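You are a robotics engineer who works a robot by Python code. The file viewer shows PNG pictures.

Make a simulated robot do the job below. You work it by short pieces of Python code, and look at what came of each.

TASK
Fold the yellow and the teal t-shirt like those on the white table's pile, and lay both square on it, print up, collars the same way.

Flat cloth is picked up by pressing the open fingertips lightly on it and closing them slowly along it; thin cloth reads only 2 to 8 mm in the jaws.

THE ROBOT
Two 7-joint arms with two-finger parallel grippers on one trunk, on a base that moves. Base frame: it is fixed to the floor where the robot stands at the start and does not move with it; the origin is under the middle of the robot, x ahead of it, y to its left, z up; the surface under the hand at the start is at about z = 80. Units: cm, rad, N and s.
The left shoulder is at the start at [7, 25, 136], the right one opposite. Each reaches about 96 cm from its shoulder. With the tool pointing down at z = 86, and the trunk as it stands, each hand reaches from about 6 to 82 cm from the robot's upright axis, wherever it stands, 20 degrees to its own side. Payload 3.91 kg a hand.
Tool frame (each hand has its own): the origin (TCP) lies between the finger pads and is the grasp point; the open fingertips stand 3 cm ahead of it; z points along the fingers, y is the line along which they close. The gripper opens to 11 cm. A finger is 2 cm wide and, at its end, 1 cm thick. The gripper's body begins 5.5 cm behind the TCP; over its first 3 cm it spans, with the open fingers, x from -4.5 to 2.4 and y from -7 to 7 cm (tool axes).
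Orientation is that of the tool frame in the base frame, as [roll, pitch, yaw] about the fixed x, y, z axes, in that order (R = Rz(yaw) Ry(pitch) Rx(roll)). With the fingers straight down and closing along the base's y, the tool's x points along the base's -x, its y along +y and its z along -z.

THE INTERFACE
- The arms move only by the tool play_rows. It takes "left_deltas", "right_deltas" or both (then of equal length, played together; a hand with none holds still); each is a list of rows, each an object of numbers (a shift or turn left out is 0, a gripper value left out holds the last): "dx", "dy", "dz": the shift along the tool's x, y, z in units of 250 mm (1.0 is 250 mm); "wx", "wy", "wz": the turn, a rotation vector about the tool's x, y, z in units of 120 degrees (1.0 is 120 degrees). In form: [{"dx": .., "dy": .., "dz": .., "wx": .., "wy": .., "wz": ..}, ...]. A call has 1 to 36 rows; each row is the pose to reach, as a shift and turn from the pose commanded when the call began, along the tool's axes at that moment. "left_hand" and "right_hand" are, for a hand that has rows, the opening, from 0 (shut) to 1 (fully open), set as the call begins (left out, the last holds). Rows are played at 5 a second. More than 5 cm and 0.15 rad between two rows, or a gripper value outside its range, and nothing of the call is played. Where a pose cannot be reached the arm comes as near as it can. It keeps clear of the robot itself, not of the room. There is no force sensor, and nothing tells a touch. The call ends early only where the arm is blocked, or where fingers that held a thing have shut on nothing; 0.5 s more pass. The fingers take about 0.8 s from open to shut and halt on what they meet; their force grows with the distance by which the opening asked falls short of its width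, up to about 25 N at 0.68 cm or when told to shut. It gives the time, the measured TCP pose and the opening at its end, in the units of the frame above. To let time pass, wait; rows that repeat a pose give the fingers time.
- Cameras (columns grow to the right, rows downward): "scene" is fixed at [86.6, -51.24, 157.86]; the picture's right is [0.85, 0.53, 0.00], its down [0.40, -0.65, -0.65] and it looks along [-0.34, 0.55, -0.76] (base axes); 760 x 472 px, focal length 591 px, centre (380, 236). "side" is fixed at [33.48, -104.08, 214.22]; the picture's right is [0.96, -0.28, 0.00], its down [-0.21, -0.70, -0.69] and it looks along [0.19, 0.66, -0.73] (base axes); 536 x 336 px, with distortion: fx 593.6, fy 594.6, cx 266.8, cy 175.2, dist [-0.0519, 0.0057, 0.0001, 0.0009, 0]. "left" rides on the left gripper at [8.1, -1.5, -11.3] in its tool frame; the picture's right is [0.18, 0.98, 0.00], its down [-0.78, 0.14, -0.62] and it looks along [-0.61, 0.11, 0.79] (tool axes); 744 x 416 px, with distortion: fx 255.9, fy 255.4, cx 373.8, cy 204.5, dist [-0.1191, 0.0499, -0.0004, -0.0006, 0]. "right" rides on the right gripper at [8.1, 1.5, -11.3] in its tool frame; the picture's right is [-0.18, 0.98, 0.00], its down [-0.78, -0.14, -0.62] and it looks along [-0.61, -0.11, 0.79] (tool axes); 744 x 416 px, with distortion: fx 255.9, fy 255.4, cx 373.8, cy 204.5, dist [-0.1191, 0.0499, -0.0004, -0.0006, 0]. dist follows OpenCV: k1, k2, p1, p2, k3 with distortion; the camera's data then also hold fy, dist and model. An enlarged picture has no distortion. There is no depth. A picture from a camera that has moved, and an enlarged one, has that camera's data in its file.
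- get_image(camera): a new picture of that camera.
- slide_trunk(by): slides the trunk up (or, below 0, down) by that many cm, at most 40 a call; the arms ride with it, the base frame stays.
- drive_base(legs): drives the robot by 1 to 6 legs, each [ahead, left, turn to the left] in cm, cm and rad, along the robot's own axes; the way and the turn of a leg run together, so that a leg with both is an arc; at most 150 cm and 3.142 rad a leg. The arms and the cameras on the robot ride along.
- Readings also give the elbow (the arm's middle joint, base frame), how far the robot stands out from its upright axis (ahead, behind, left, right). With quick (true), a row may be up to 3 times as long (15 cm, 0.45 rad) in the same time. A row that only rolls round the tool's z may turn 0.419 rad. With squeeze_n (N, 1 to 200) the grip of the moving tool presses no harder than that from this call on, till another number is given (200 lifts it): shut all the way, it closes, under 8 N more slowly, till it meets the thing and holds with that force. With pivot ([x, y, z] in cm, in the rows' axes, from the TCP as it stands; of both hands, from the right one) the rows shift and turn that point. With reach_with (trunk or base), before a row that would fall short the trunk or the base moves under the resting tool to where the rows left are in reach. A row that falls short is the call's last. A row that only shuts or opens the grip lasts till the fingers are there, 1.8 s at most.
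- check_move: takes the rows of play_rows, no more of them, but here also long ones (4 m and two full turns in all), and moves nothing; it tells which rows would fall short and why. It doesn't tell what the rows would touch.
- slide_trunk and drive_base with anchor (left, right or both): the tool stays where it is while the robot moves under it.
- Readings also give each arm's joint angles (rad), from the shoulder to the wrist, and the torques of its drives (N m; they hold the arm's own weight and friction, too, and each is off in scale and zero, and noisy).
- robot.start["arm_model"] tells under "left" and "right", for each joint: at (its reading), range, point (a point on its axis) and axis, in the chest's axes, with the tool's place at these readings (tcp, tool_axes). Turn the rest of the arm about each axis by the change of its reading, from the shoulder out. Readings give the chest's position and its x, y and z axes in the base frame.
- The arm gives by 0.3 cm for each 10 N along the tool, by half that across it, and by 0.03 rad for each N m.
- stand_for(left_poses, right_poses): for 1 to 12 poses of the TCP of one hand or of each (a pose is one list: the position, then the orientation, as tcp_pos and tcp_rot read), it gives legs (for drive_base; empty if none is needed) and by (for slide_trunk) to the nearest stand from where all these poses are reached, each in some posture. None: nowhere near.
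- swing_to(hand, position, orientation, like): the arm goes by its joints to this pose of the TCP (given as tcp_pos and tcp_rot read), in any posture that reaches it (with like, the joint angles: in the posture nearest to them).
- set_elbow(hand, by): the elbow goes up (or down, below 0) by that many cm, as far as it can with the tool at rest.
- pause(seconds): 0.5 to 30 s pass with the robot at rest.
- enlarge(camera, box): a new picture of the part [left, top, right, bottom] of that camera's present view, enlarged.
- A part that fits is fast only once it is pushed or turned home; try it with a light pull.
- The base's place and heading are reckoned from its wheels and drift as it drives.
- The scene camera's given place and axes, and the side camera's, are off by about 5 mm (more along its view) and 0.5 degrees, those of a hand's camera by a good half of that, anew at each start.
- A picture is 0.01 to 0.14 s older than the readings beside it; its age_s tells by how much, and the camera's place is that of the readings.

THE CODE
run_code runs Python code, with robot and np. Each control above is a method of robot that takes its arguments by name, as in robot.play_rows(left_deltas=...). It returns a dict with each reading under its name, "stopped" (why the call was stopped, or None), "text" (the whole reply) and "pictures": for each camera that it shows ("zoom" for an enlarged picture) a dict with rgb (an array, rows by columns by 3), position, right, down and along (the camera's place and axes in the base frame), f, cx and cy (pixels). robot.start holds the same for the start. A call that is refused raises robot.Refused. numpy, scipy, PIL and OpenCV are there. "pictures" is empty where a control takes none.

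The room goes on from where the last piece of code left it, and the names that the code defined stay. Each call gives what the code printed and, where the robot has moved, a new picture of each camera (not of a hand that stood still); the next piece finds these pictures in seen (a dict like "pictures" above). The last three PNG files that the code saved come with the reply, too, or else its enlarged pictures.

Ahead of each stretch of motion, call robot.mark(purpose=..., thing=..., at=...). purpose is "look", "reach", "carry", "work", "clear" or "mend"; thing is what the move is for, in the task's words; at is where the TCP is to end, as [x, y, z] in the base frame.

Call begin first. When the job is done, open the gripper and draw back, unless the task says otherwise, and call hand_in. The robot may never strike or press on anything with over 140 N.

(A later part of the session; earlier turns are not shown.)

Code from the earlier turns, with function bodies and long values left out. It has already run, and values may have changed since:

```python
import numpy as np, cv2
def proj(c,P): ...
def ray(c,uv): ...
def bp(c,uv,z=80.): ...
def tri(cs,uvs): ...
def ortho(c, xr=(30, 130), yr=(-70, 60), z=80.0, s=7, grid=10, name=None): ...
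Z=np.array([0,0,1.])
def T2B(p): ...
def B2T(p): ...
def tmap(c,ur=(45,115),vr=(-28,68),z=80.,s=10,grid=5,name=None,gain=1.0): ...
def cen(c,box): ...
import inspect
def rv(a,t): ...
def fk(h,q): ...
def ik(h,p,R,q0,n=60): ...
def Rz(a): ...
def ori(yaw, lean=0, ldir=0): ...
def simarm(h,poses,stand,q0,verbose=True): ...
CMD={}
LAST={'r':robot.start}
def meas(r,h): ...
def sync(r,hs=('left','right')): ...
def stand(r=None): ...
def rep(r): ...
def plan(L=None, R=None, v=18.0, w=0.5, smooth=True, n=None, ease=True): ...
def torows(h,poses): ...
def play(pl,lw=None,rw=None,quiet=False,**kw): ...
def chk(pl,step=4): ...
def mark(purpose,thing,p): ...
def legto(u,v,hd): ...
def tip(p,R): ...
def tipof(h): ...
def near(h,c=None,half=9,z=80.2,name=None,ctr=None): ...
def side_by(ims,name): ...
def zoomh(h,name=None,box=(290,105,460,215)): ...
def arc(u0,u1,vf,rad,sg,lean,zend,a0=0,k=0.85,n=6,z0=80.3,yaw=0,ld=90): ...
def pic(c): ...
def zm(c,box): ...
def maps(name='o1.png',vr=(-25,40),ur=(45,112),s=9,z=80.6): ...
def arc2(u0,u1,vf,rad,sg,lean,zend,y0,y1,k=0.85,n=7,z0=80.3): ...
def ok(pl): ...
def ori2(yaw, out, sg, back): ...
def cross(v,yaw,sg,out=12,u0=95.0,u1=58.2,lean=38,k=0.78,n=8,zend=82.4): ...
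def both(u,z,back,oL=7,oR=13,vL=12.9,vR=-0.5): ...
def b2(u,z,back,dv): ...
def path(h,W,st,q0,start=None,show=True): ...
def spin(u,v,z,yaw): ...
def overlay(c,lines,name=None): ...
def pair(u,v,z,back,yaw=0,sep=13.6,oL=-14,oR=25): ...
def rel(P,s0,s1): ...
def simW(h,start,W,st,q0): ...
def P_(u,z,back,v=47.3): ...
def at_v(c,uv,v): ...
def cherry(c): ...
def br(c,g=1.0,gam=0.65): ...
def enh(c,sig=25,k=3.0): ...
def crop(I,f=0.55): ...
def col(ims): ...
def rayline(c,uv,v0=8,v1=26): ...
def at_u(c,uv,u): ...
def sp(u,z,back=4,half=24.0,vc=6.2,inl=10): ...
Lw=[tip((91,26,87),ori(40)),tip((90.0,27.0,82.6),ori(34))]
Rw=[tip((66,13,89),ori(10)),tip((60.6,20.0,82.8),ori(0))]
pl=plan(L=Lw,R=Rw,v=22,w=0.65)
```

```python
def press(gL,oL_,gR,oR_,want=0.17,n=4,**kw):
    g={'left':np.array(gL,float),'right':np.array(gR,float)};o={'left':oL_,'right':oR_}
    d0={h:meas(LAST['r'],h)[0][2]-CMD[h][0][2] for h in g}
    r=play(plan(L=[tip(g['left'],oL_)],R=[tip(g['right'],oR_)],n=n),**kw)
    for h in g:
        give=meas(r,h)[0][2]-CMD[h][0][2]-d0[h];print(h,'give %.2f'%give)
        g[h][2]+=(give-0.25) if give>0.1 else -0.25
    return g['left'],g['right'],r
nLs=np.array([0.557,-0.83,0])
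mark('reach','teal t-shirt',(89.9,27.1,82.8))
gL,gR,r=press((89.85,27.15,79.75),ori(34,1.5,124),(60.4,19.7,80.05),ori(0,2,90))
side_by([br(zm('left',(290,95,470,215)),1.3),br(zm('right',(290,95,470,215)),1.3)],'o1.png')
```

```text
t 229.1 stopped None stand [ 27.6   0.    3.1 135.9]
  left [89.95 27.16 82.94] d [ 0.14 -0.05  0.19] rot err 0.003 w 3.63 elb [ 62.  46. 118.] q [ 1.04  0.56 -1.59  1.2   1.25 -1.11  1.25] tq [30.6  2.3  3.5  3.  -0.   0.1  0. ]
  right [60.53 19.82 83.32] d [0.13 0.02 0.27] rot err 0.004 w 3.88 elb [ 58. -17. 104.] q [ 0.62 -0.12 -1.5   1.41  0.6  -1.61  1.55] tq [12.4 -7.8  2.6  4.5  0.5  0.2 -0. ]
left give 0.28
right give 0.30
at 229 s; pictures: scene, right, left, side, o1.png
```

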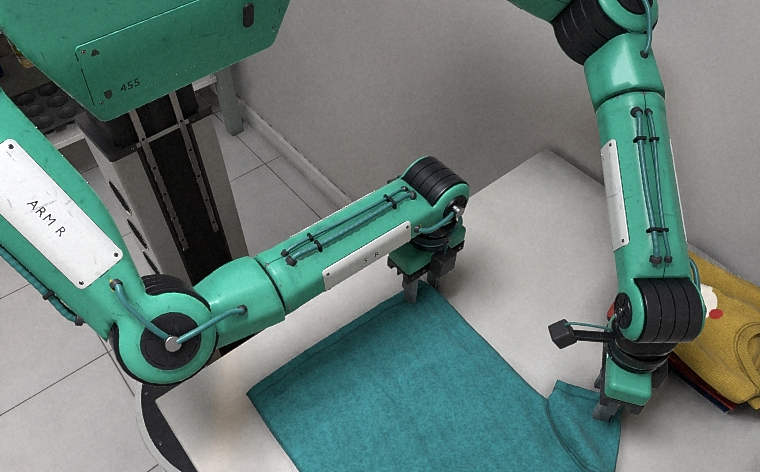

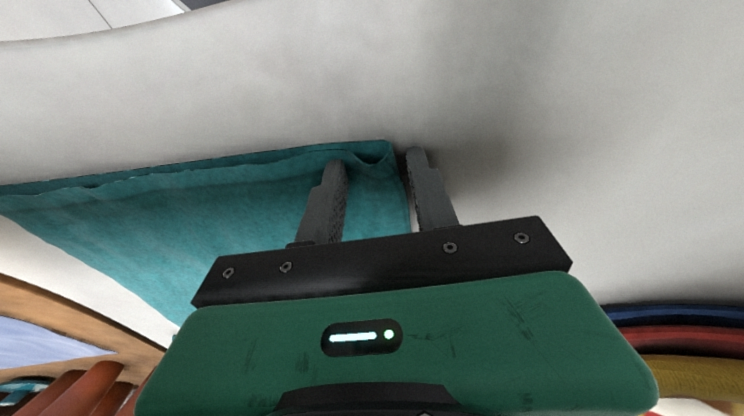

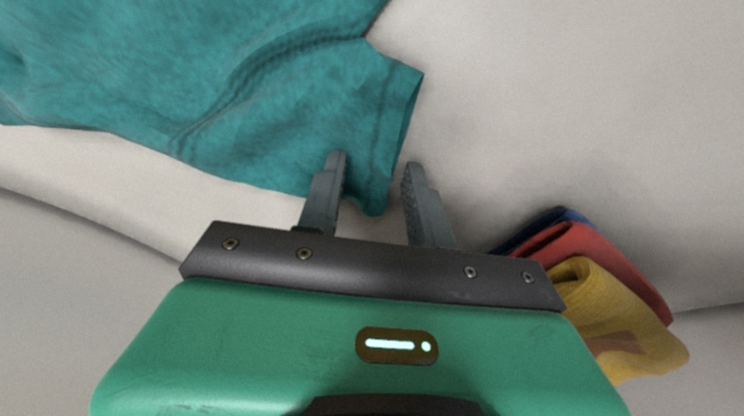

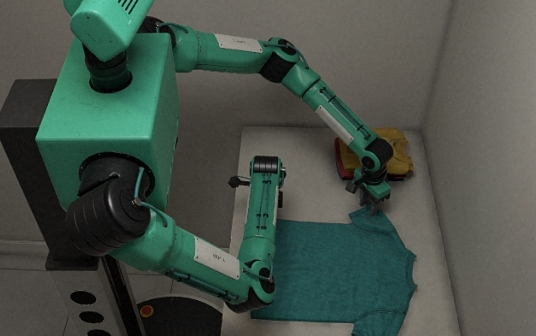

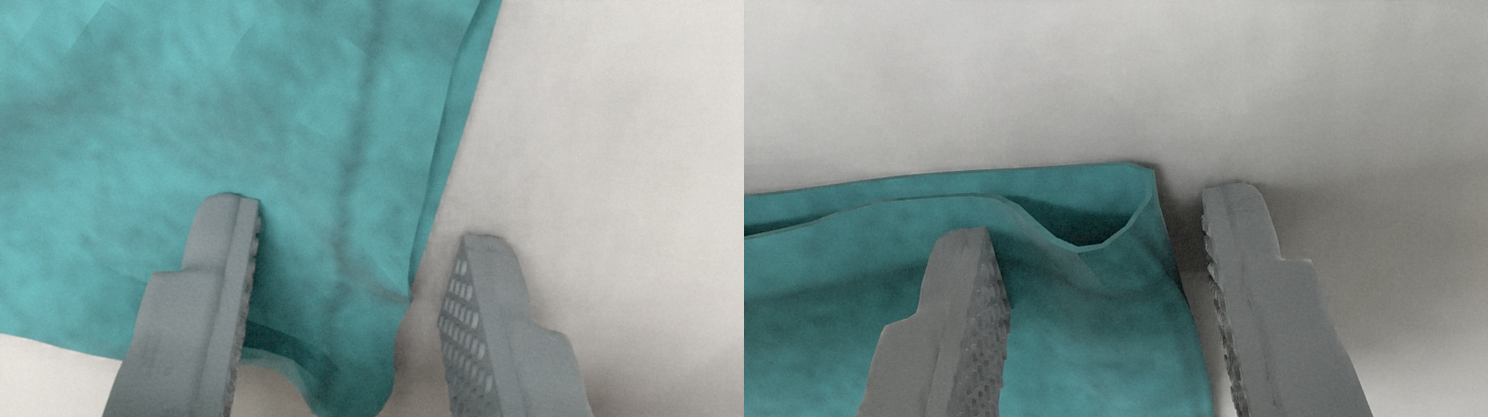

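```python
def shut(gL,oL_,dL,gR,oR_,dR,sq=11):
    pl=plan(L=[tip(gL+dL,oL_)],R=[tip(gR+dR,oR_)],n=5,ease=False);pl={h:x+[x[-1]]*3 for h,x in pl.items()}
    return play(pl,lw=0,rw=0,squeeze_n=sq)
mark('work','teal t-shirt',gL+1.45*nLs+3*Z)
r=shut(gL,ori(34,1,124),1.45*nLs,gR,ori(0,1.5,90),np.array([0,-1.6,0]))
side_by([br(zm('left',(290,95,470,215)),1.3),br(zm('right',(290,95,470,215)),1.3)],'o1.png')
print(tipof('left'),tipof('right'));maps('o2.png',vr=(-25,42))
Lw=arc2(90.7,91.1,15.0,10.6,1,28,81.9,34,-26,k=0.8,z0=80.0);Rw=arc2(60.4,60.3,14.4,3.6,1,35,81.9,0,0,k=0.95)
pl=plan(L=Lw,R=Rw,v=13);chk(pl)
```

```text
t 231.2 stopped None stand [ 27.6   0.    3.1 135.9]
  left [90.76 25.9  82.96] d [ 0.13 -0.08  0.18] rot err 0.009 w 0.36 elb [ 63.  45. 118.] q [ 1.05  0.52 -1.59  1.17  1.24 -1.12  1.26] tq [31.2  2.2  3.9  2.2  0.  -0.1  0. ]
  right [60.52 18.26 83.39] d [0.12 0.08 0.29] rot err 0.009 w 0.36 elb [ 58. -18. 104.] q [ 0.61 -0.08 -1.5   1.46  0.6  -1.62  1.55] tq [13.1 -7.   3.8  4.1 -0.1  0.4  0. ]
[90.65765    25.9465     79.78102803] [60.4        18.1        80.10182752]
left 15 rows; max err 0.000 max elbow v 45 min elbow z 118 end q [ 1.15 -0.08 -1.93  0.92  1.   -1.38  0.74] elb [ 69.  22. 119.]
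right 15 rows; max err 0.000 max elbow v -19 min elbow z 102 end q [ 0.44  0.42 -1.36  1.86  0.65 -0.95  1.35] elb [ 53. -38. 102.]
every row is in reach
at 232 s; pictures: scene, right, left, side, o1.png, o2.png
```

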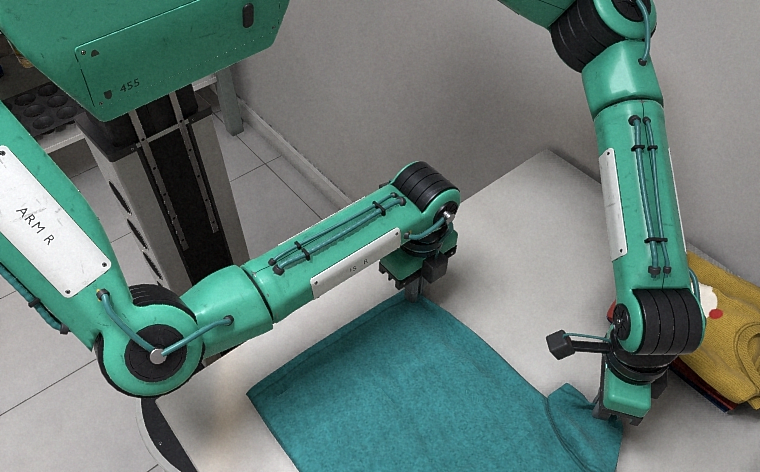

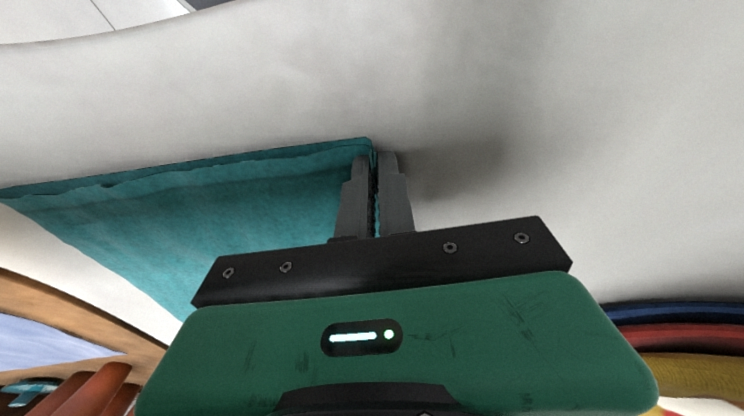

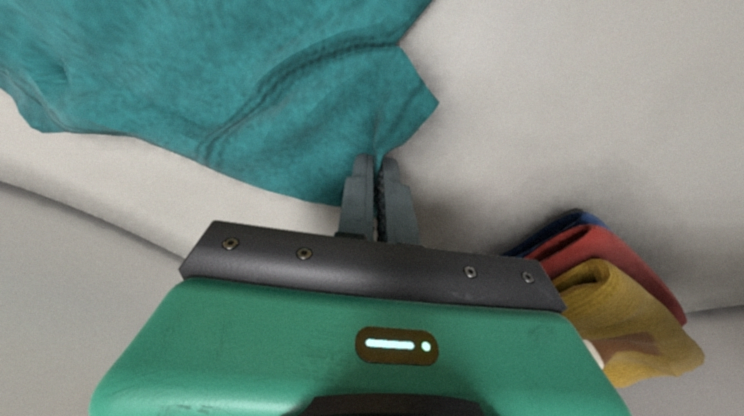

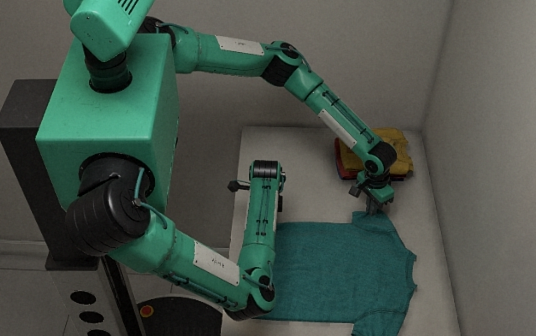

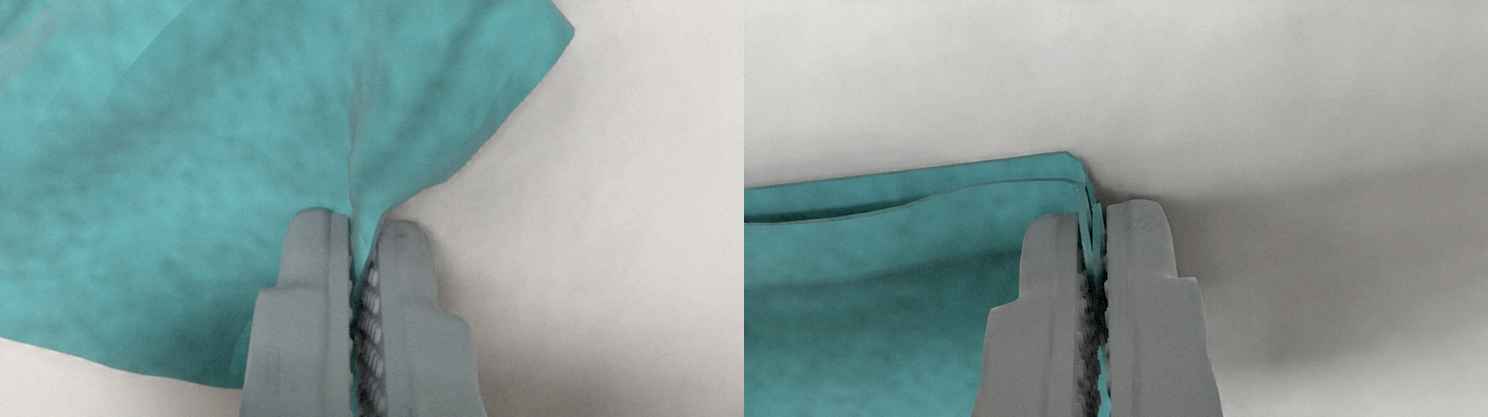

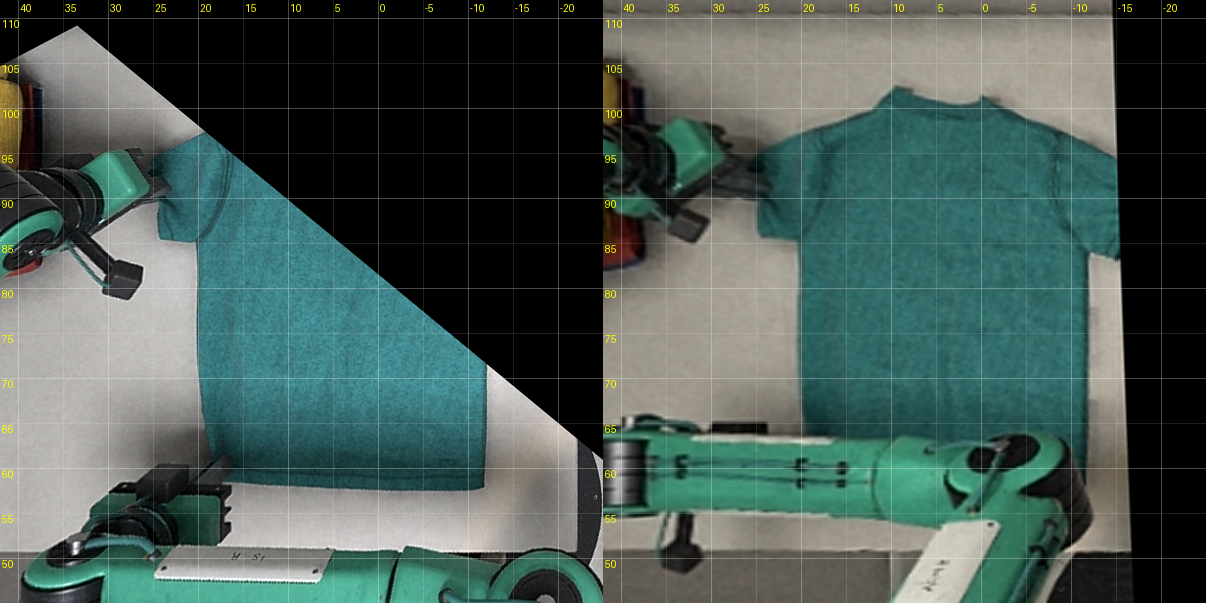

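```python
print(tipof('left'),tipof('right'))
print(LAST['text'][:1500])
import inspect
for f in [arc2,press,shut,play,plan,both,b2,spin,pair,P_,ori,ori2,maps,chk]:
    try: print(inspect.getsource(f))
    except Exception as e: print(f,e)
print({h:len(pl[h]) for h in pl})
chk(pl)
```

```text
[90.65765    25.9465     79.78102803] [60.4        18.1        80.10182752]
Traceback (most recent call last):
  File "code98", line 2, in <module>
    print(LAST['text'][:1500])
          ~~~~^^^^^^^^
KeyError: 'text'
at 232 s; pictures: none, as the robot has not moved
```

```python
print(LAST.keys())
print({h:len(pl[h]) for h in pl})
chk(pl)
maps()
```

```text
dict_keys(['r'])
{'left': 15, 'right': 15}
left 15 rows; max err 0.000 max elbow v 45 min elbow z 118 end q [ 1.15 -0.08 -1.93  0.92  1.   -1.38  0.74] elb [ 69.  22. 119.]
right 15 rows; max err 0.000 max elbow v -19 min elbow z 102 end q [ 0.44  0.42 -1.36  1.86  0.65 -0.95  1.35] elb [ 53. -38. 102.]
every row is in reach
at 232 s; pictures: scene, side, o1.png
```

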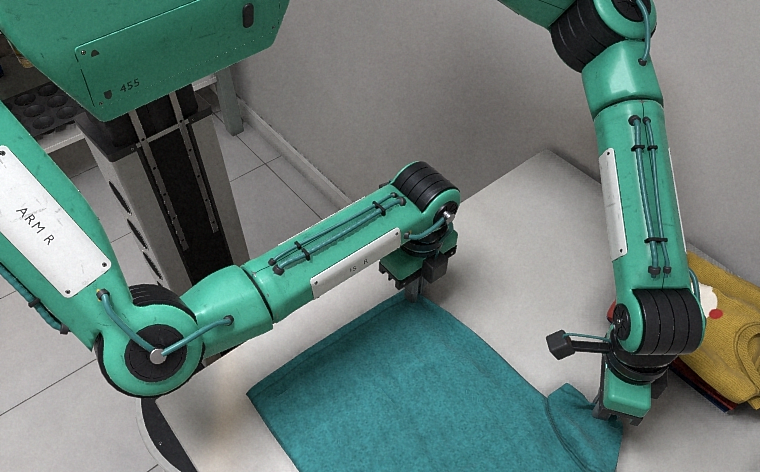

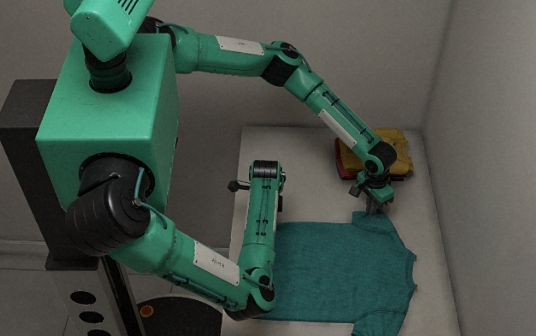

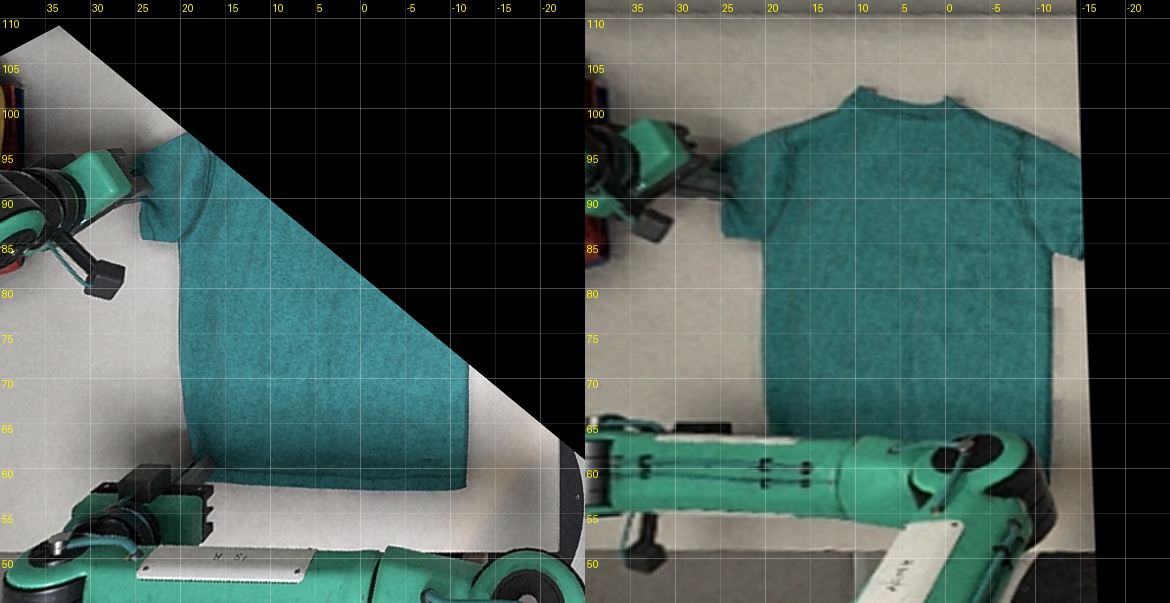

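```python
mark('work','teal t-shirt',Lw[-1][0]); r=play(pl,squeeze_n=20); maps()
```

```text
t 235.7 stopped None stand [ 27.7  -0.2   3.1 135.9]
  left [90.59  3.14 84.46] d [ 0.1   0.   -0.09] rot err 0.001 w 0.34 elb [ 69.  23. 120.] q [ 1.16 -0.07 -1.94  0.95  1.   -1.38  0.76] tq [37.6 -4.   3.8  1.2 -0.5 -0.5  0.1]
  right [60.45  9.11 84.26] d [ 0.15  0.03 -0.1 ] rot err 0.005 w 0.32 elb [ 53. -38. 102.] q [ 0.44  0.41 -1.36  1.86  0.63 -0.96  1.37] tq [12.4 -1.2  4.8  8.3  0.1  0.5  0.1]
at 236 s; pictures: scene, right, left, side, o1.png
```

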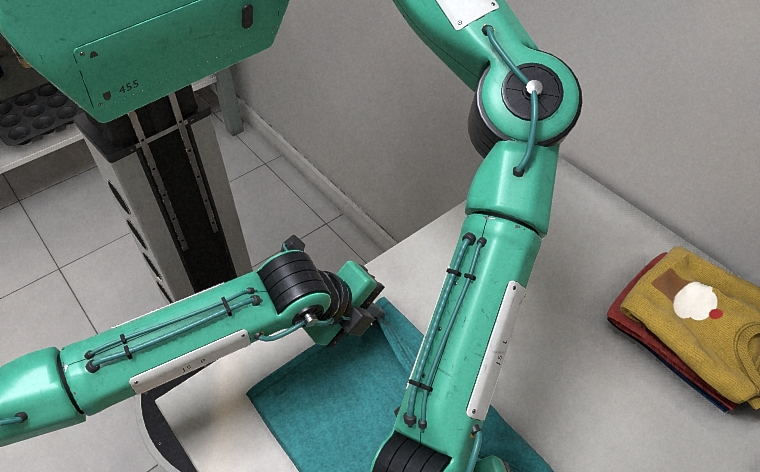

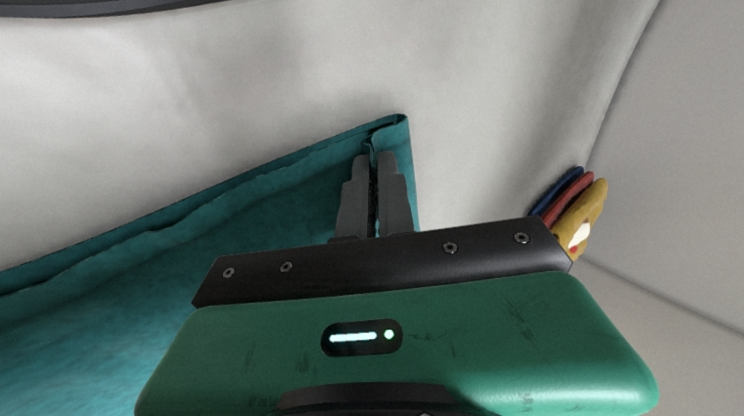

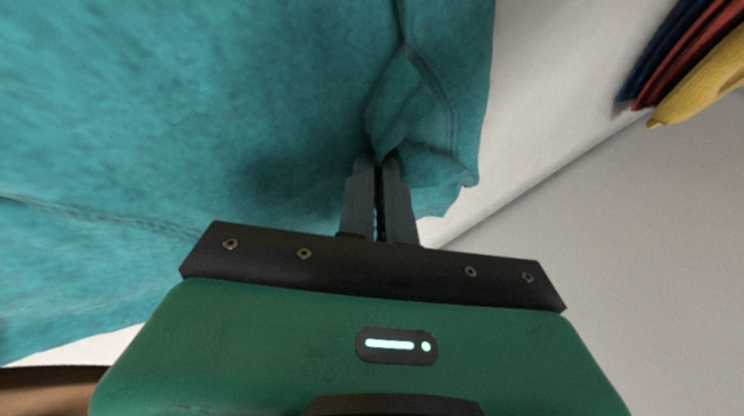

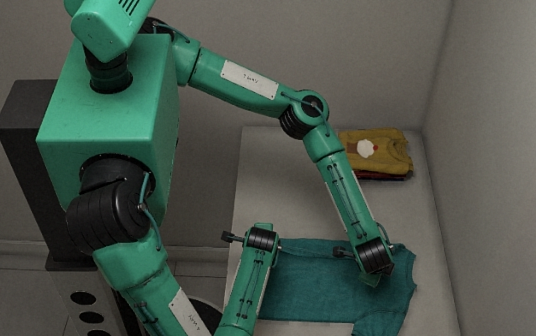

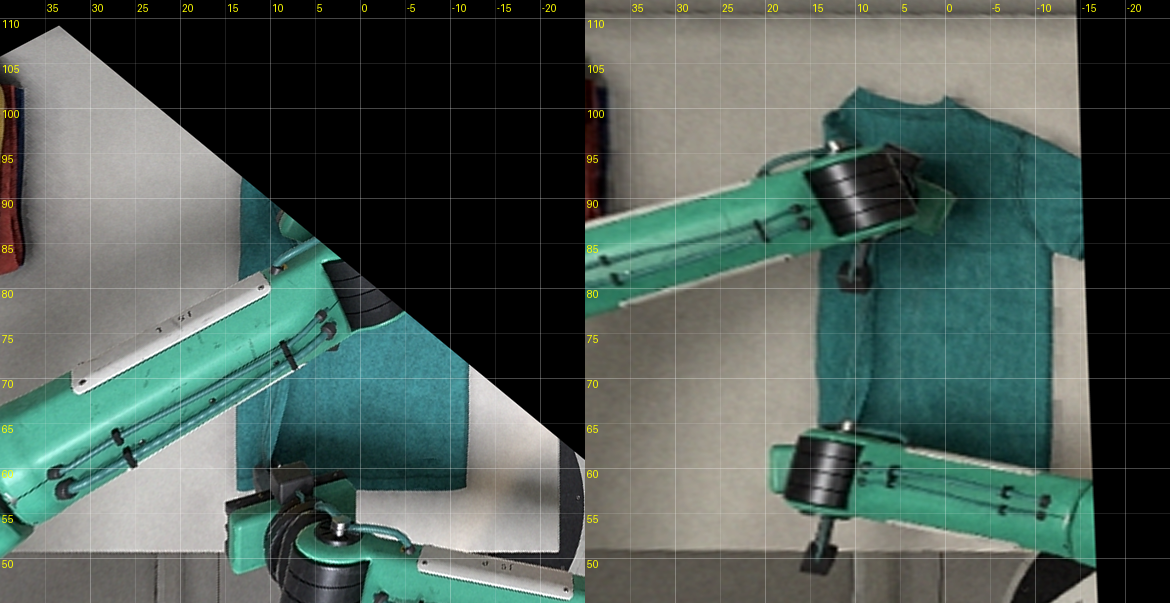

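```python
oL=ori(0,1.8,-90);oR=ori(-32,1.8,-122)
Lw=[tip((89.9,1.8,82.3),ori(-26,28,-116)),tip((87.5,0.5,86.5),ori(-20,20,-110)),tip((82,3,90),ori(-10,8,-100)),tip((71,1,90),ori(0,2,-90)),tip((60.0,-8.6,85.8),oL)]
Rw=[tip((60.3,7.8,82.3),ori(0,35,-90)),tip((60,2.5,86.5),ori(0,28,-90)),tip((61,-15,90),ori(-8,12,-98)),tip((74,-24,90),ori(-20,4,-110)),tip((88.0,-17.5,85.8),oR)]
pl=plan(L=Lw,R=Rw,v=18)
pl={h:[CMD[h]]+x for h,x in pl.items()}
chk(pl)
def gap(pl):
    out=[]
    for (a,Ra),(b,Rb) in zip(pl['left'],pl['right']):
        A=[a-Ra[:,2]*s for s in(0,8,16,24)]+[a+Ra@np.array([8.1,-1.5,-11.3])];B=[b-Rb[:,2]*s for s in(0,8,16,24)]+[b+Rb@np.array([8.1,1.5,-11.3])]
        out.append(min(np.linalg.norm(x-y) for x in A for y in B))
    return np.round(out)
print(gap(pl))
```

```text
left 20 rows; max err 0.000 max elbow v 36 min elbow z 113 end q [ 0.97  0.05 -1.81  1.76  0.94 -1.49  1.77] elb [ 66.  27. 113.]
right 20 rows; max err 0.000 max elbow v -38 min elbow z 102 end q [ 0.82  0.6  -1.18  1.48  0.99 -1.41  1.41] elb [ 62. -44. 114.]
every row is in reach
[20. 20. 19. 19. 18. 18. 18. 19. 21. 23. 23. 22. 21. 20. 20. 18. 18. 20.
 21. 22.]
at 236 s; pictures: scene, side
```

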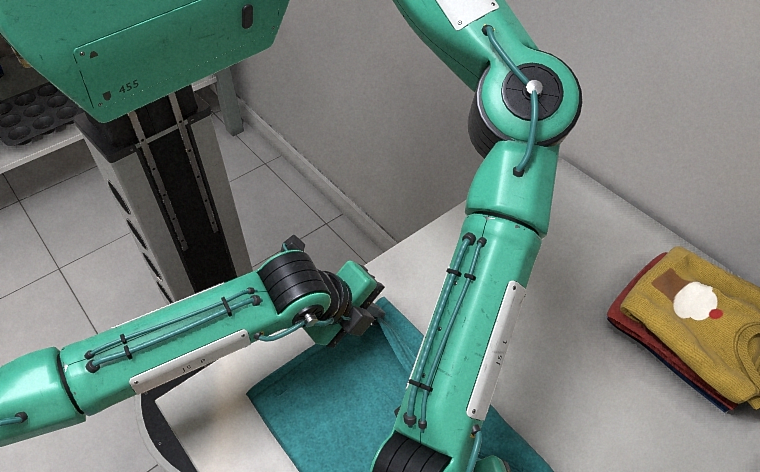

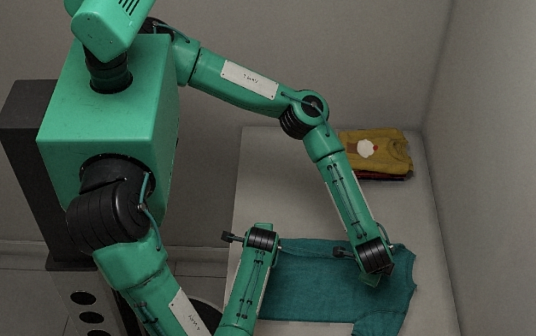

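```python
pl=plan(L=Lw[:2],R=Rw[:2],v=10)
pl={h:[CMD[h]]+x for h,x in pl.items()}
mark('clear','teal t-shirt',Lw[1][0]); r=play(pl,lw=2.0,rw=2.0); maps()
```

```text
t 238.1 stopped None stand [ 27.7  -0.2   3.1 136. ]
  left [87.24 -0.49 89.25] d [ 0.09 -0.02 -0.07] rot err 0.004 w 2.03 elb [ 70.  24. 121.] q [ 1.21 -0.02 -1.84  1.13  1.1  -1.46  0.9 ] tq [37.2 -4.2  4.8  2.3 -0.2 -0.5 -0. ]
  right [60.09  1.07 89.08] d [ 0.09 -0.02 -0.07] rot err 0.006 w 2.03 elb [ 53. -44. 106.] q [ 0.49  0.59 -1.34  2.1   0.68 -1.13  1.42] tq [12.6  2.1  5.2  7.1  0.2  0.5 -0. ]
at 238 s; pictures: scene, right, left, side, o1.png
```

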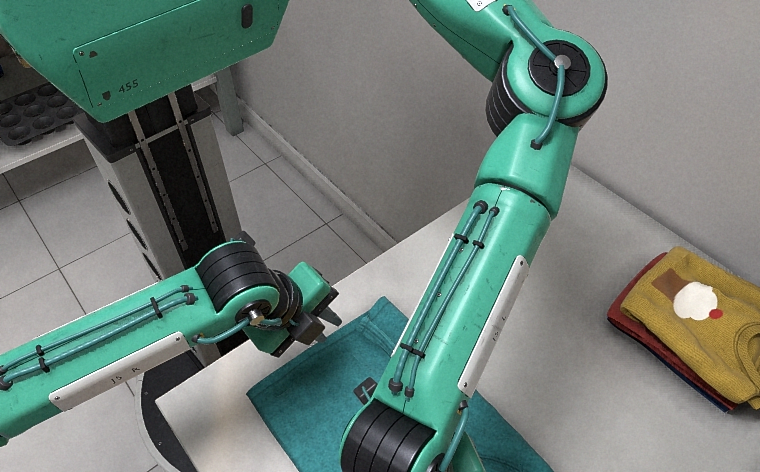

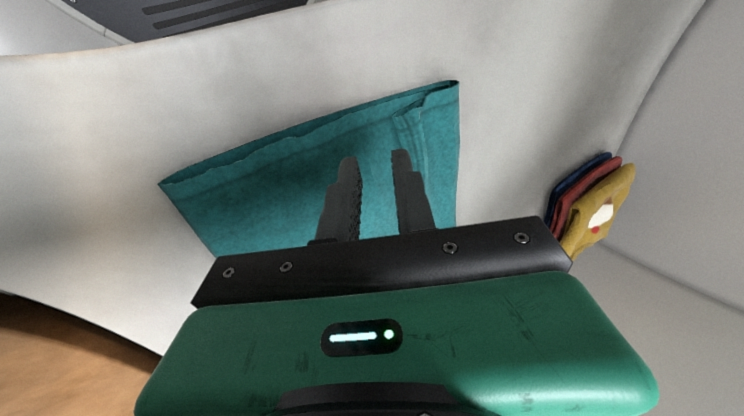

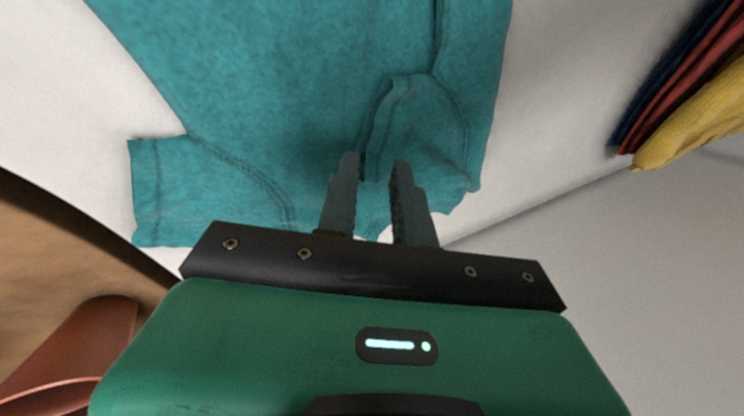

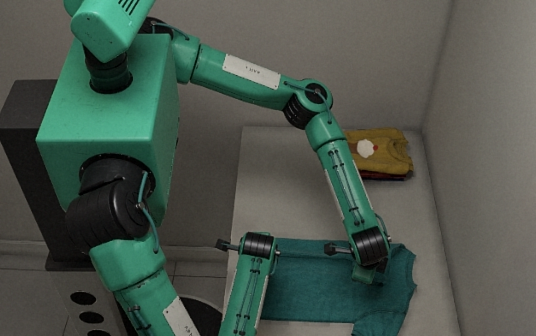

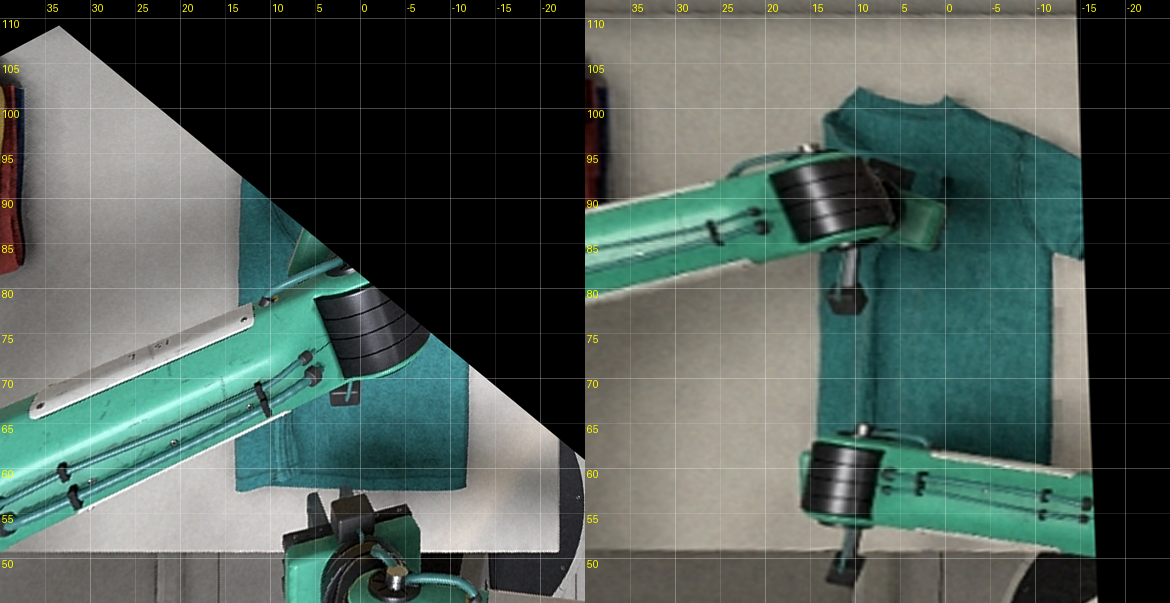

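```python
Lw2=Lw[2:4]+[tip((59.6,-9.2,85.5),oL)];Rw2=Rw[2:4]+[tip((88.2,-17.2,85.5),oR)]
pl=plan(L=Lw2,R=Rw2,v=18);print(gap(pl))
mark('reach','teal t-shirt',Lw2[-1][0]); r=play(pl,lw=3.8,rw=3.8)
side_by([near('left'),near('right')],'n.png');maps()
```

```text
[18. 18. 19. 20. 21. 22. 23. 23. 21. 20. 20. 18. 18. 20. 22. 23.]
t 241.9 stopped None stand [ 27.7  -0.3   3.1 135.9]
  left [59.61 -9.35 88.49] d [ 0.01 -0.06 -0.01] rot err 0.006 w 3.84 elb [ 66.  26. 113.] q [ 0.97  0.03 -1.83  1.76  0.93 -1.49  1.79] tq [25.3 -5.2  5.1  5.6 -0.1  0.   0. ]
  right [ 88.25 -17.32  88.43] d [ 0.1  -0.04 -0.07] rot err 0.002 w 3.84 elb [ 62. -44. 113.] q [ 0.83  0.6  -1.18  1.48  0.98 -1.41  1.42] tq [22.1  4.9  8.2  4.7  0.   0.1 -0. ]
at 242 s; pictures: scene, right, left, side, n.png, o1.png
```

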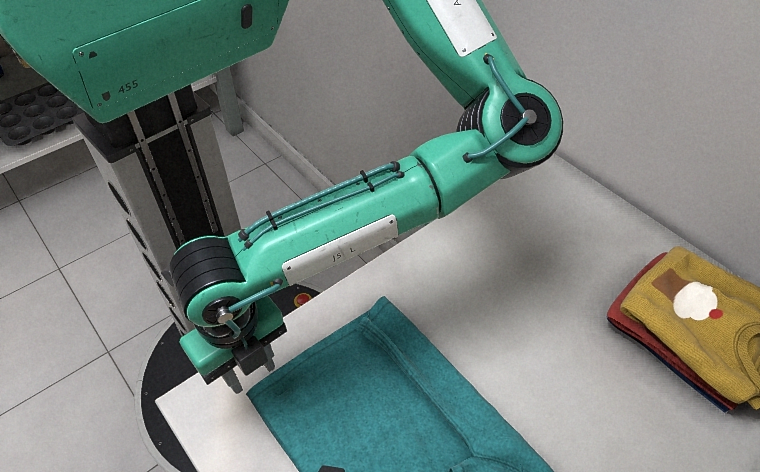

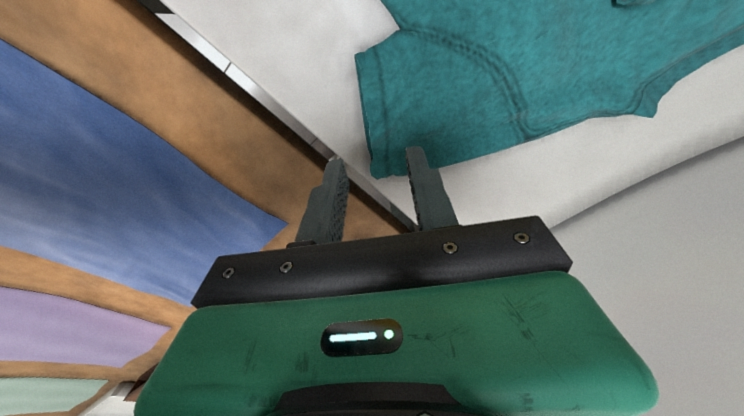

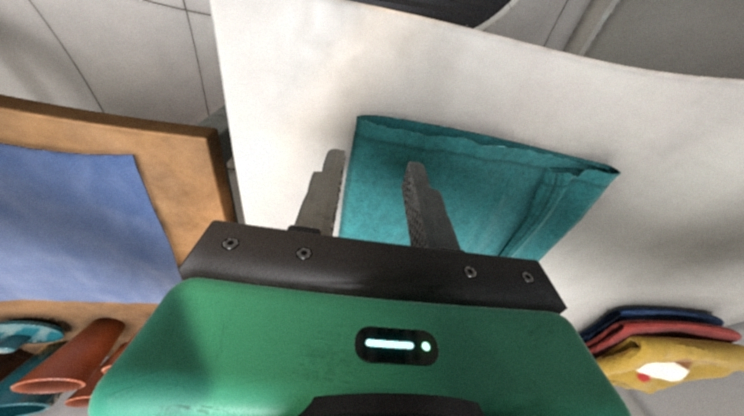

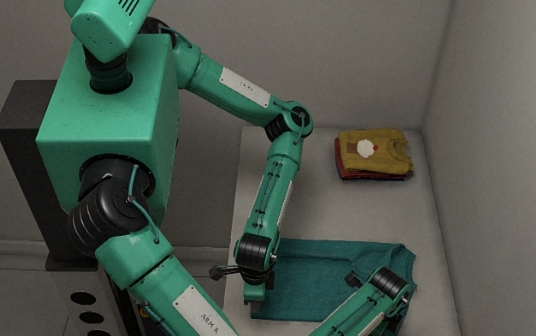

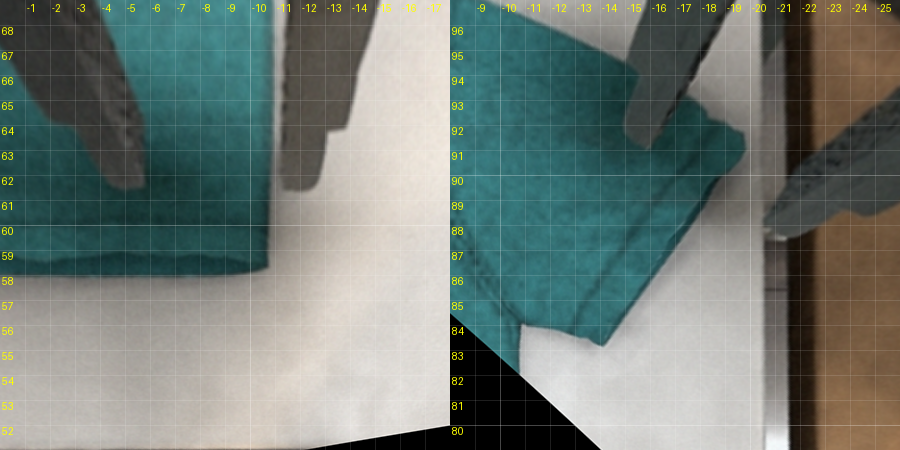

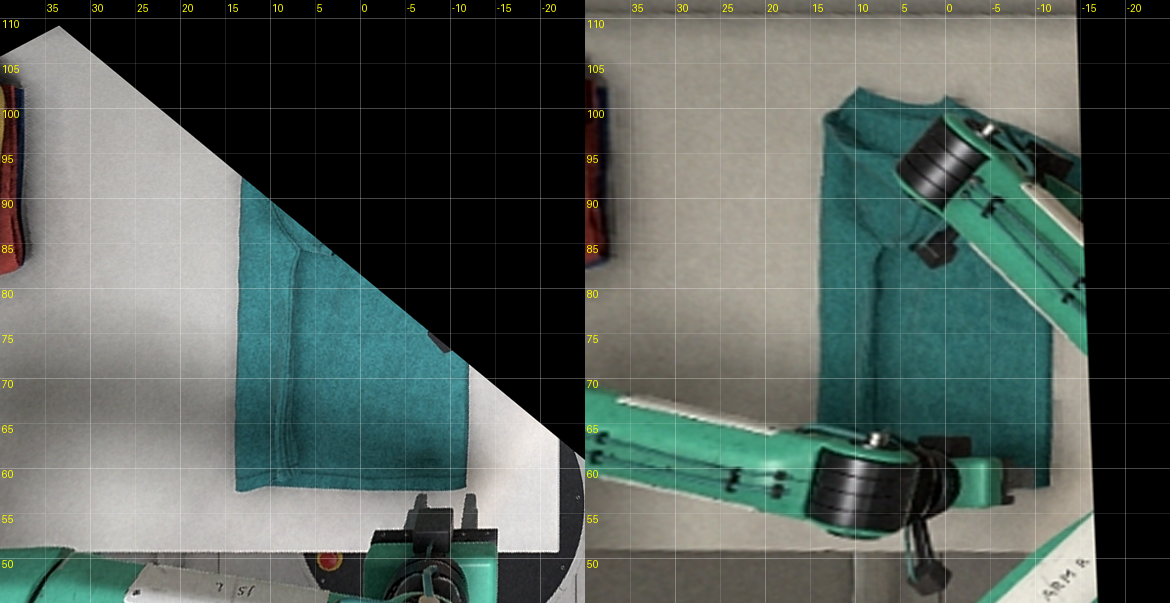

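```python
oL=ori(0,1.8,-90);oR=ori(-35,1.8,-125)
gL=np.array([59.9,-9.3,79.75]);gR=np.array([89.3,-16.6,80.05])
mark('reach','teal t-shirt',tip(gL,oL)[0])
gL,gR,r=press(gL,oL,gR,oR,n=6)
print(gL,gR)
side_by([zoomh('left','zl.png',(260,80,500,240)) if False else near('left'),near('right')],'n.png')
```

```text
t 243.5 stopped None stand [ 27.6  -0.2   3.1 136. ]
  left [59.89 -9.47 82.88] d [-0.01 -0.07  0.13] rot err 0.010 w 3.86 elb [ 64.  26. 111.] q [ 0.9   0.01 -1.87  1.62  0.87 -1.4   1.73] tq [22.8 -6.2  3.4  4.5  0.1  0.1 -0. ]
  right [ 89.38 -16.69  83.21] d [ 0.13 -0.01  0.16] rot err 0.004 w 3.82 elb [ 63. -42. 112.] q [ 0.8   0.52 -1.21  1.32  0.95 -1.31  1.41] tq [20.   3.4  6.   3.   0.1  0.2 -0. ]
left give 0.14
right give 0.23
[59.9  -9.3  79.64] [ 89.3  -16.6   80.03]
at 244 s; pictures: scene, right, left, side, n.png
```

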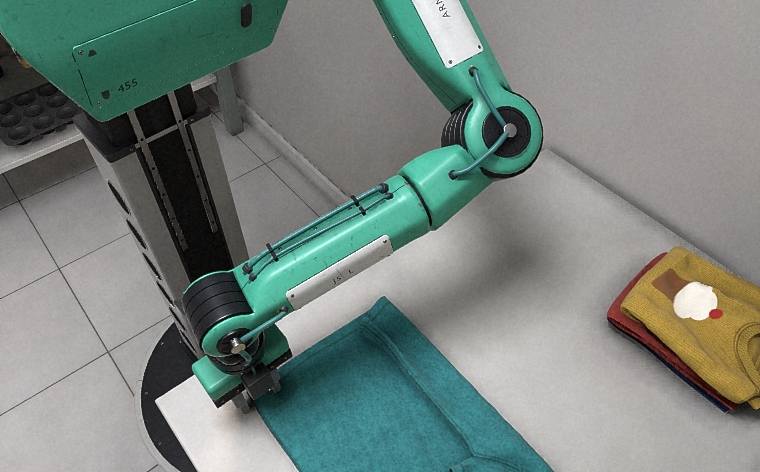

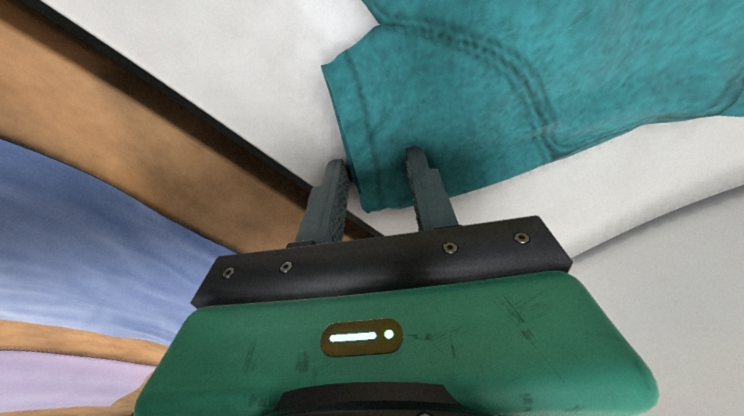

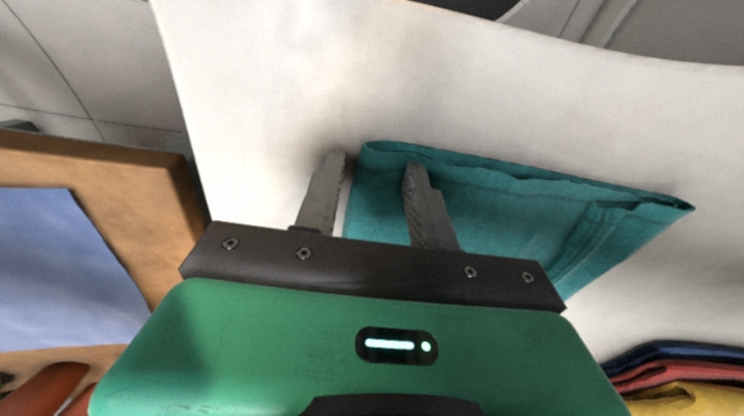

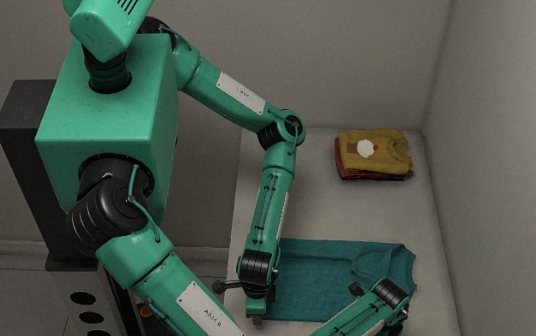

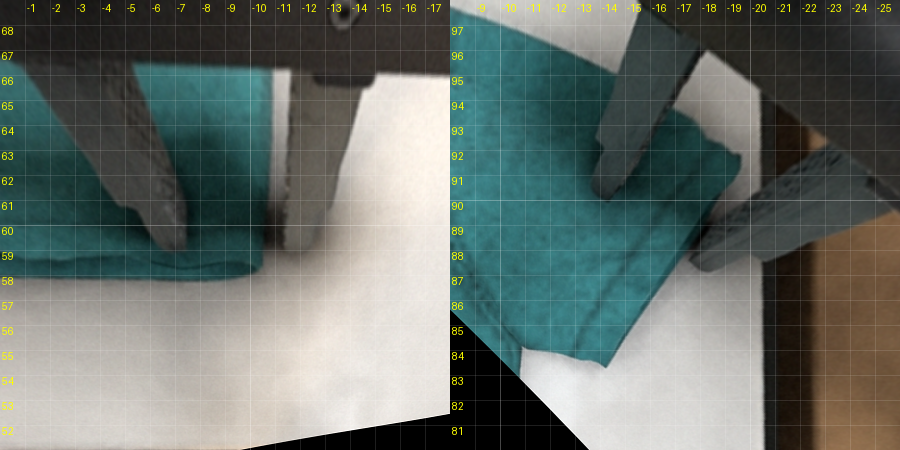

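```python
dL=np.array([0,1.5,0.]);dR=1.5*np.array([0.574,0.819,0])
r=shut(gL,oL,dL,gR,oR,dR)
side_by([near('left'),near('right')],'n.png')
```

```text
t 245.5 stopped None stand [ 27.6  -0.2   3.1 135.9]
  left [59.97 -8.   82.92] d [ 0.07 -0.11  0.28] rot err 0.006 w 0.46 elb [ 64.  27. 111.] q [ 0.92  0.05 -1.88  1.66  0.88 -1.39  1.74] tq [21.1 -5.   3.   2.4 -0.4  0.4 -0.1]
  right [ 90.3  -15.36  83.26] d [0.19 0.09 0.23] rot err 0.006 w 0.38 elb [ 63. -40. 112.] q [ 0.81  0.49 -1.2   1.28  0.95 -1.32  1.4 ] tq [19.5  3.9  4.9  2.7 -0.  -0.4  0. ]
at 246 s; pictures: scene, right, left, side, n.png
```

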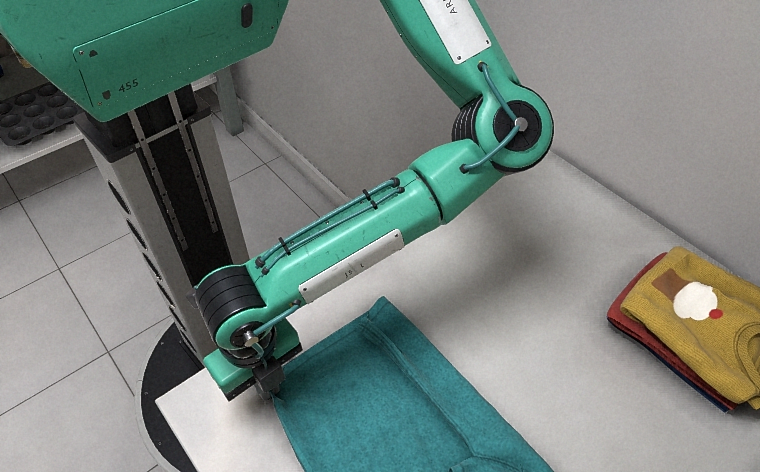

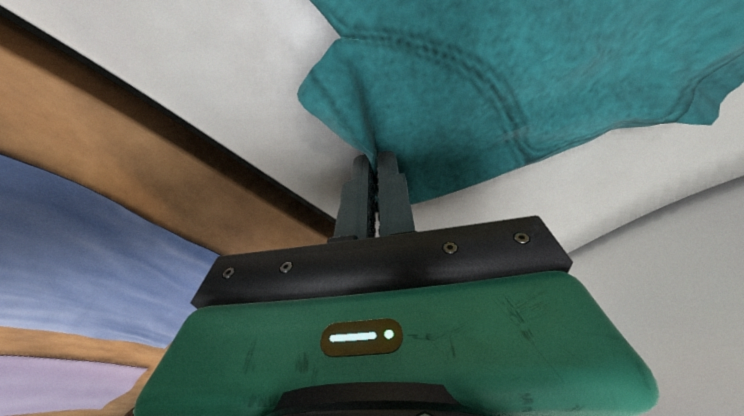

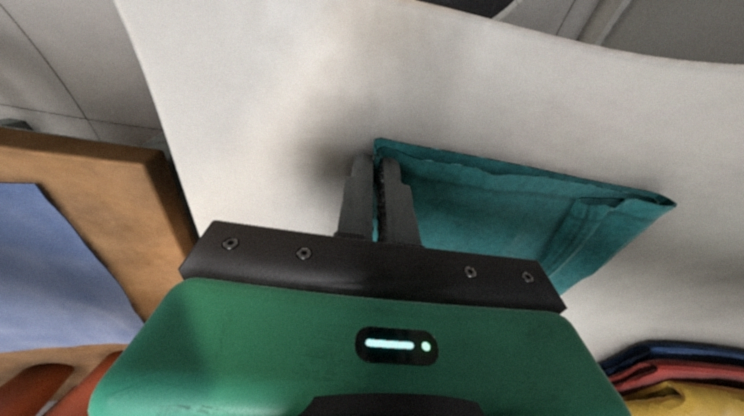

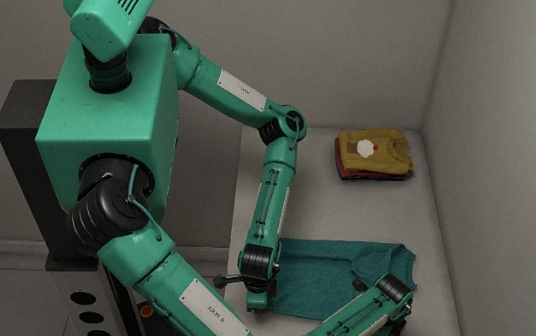

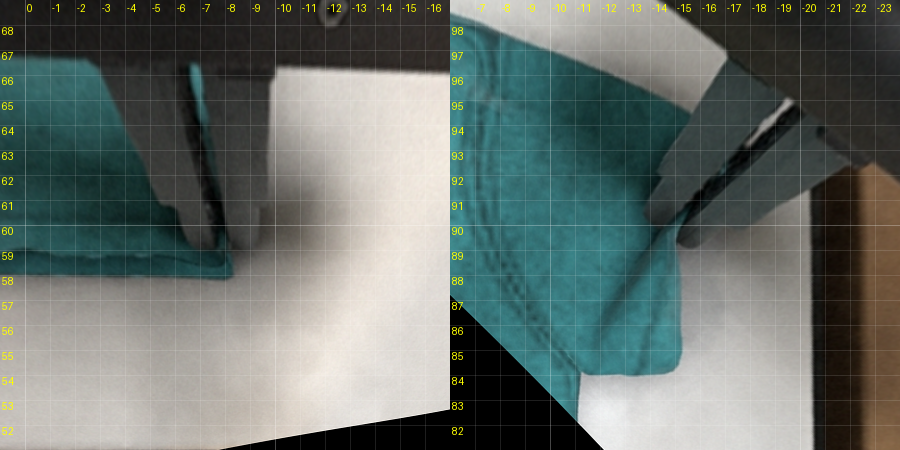

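```python
Lw=arc2(59.9,59.8,-3.4,4.3,-1,35,81.9,0,0,k=0.95,z0=80.0); Rw=arc2(90.15,90.4,-4.6,10.4,-1,28,82.5,-35,27,k=0.8,z0=80.3)
pl=plan(L=Lw,R=Rw,v=13);chk(pl);print(gap(pl))
assert ok(pl)
mark('work','teal t-shirt',Rw[-1][0]); r=play(pl,squeeze_n=20); maps()
```

```text
left 15 rows; max err 0.000 max elbow v 48 min elbow z 111 end q [ 0.84  0.61 -1.83  1.95  0.78 -0.64  1.48] elb [ 57.  48. 113.]
right 15 rows; max err 0.000 max elbow v -15 min elbow z 112 end q [ 1.03 -0.15 -1.66  0.8   0.78 -1.52  0.71] elb [ 69. -15. 116.]
every row is in reach
[25. 25. 24. 24. 24. 23. 23. 23. 22. 22. 21. 21. 20. 20. 20.]
t 250.0 stopped None stand [ 27.7   0.    3.1 136. ]
  left [59.95  2.6  84.3 ] d [ 0.15 -0.02 -0.06] rot err 0.004 w 0.32 elb [ 56.  48. 113.] q [ 0.84  0.61 -1.82  1.96  0.76 -0.64  1.48] tq [21.8  1.4  3.7  6.2 -0.2  0.6  0. ]
  right [89.92  6.91 85.02] d [ 0.16 -0.14 -0.13] rot err 0.004 w 0.36 elb [ 69. -15. 116.] q [ 1.03 -0.14 -1.66  0.83  0.77 -1.53  0.73] tq [25.  -6.   5.8  2.2 -0.2 -0.4 -0.1]
at 250 s; pictures: scene, right, left, side, o1.png
```

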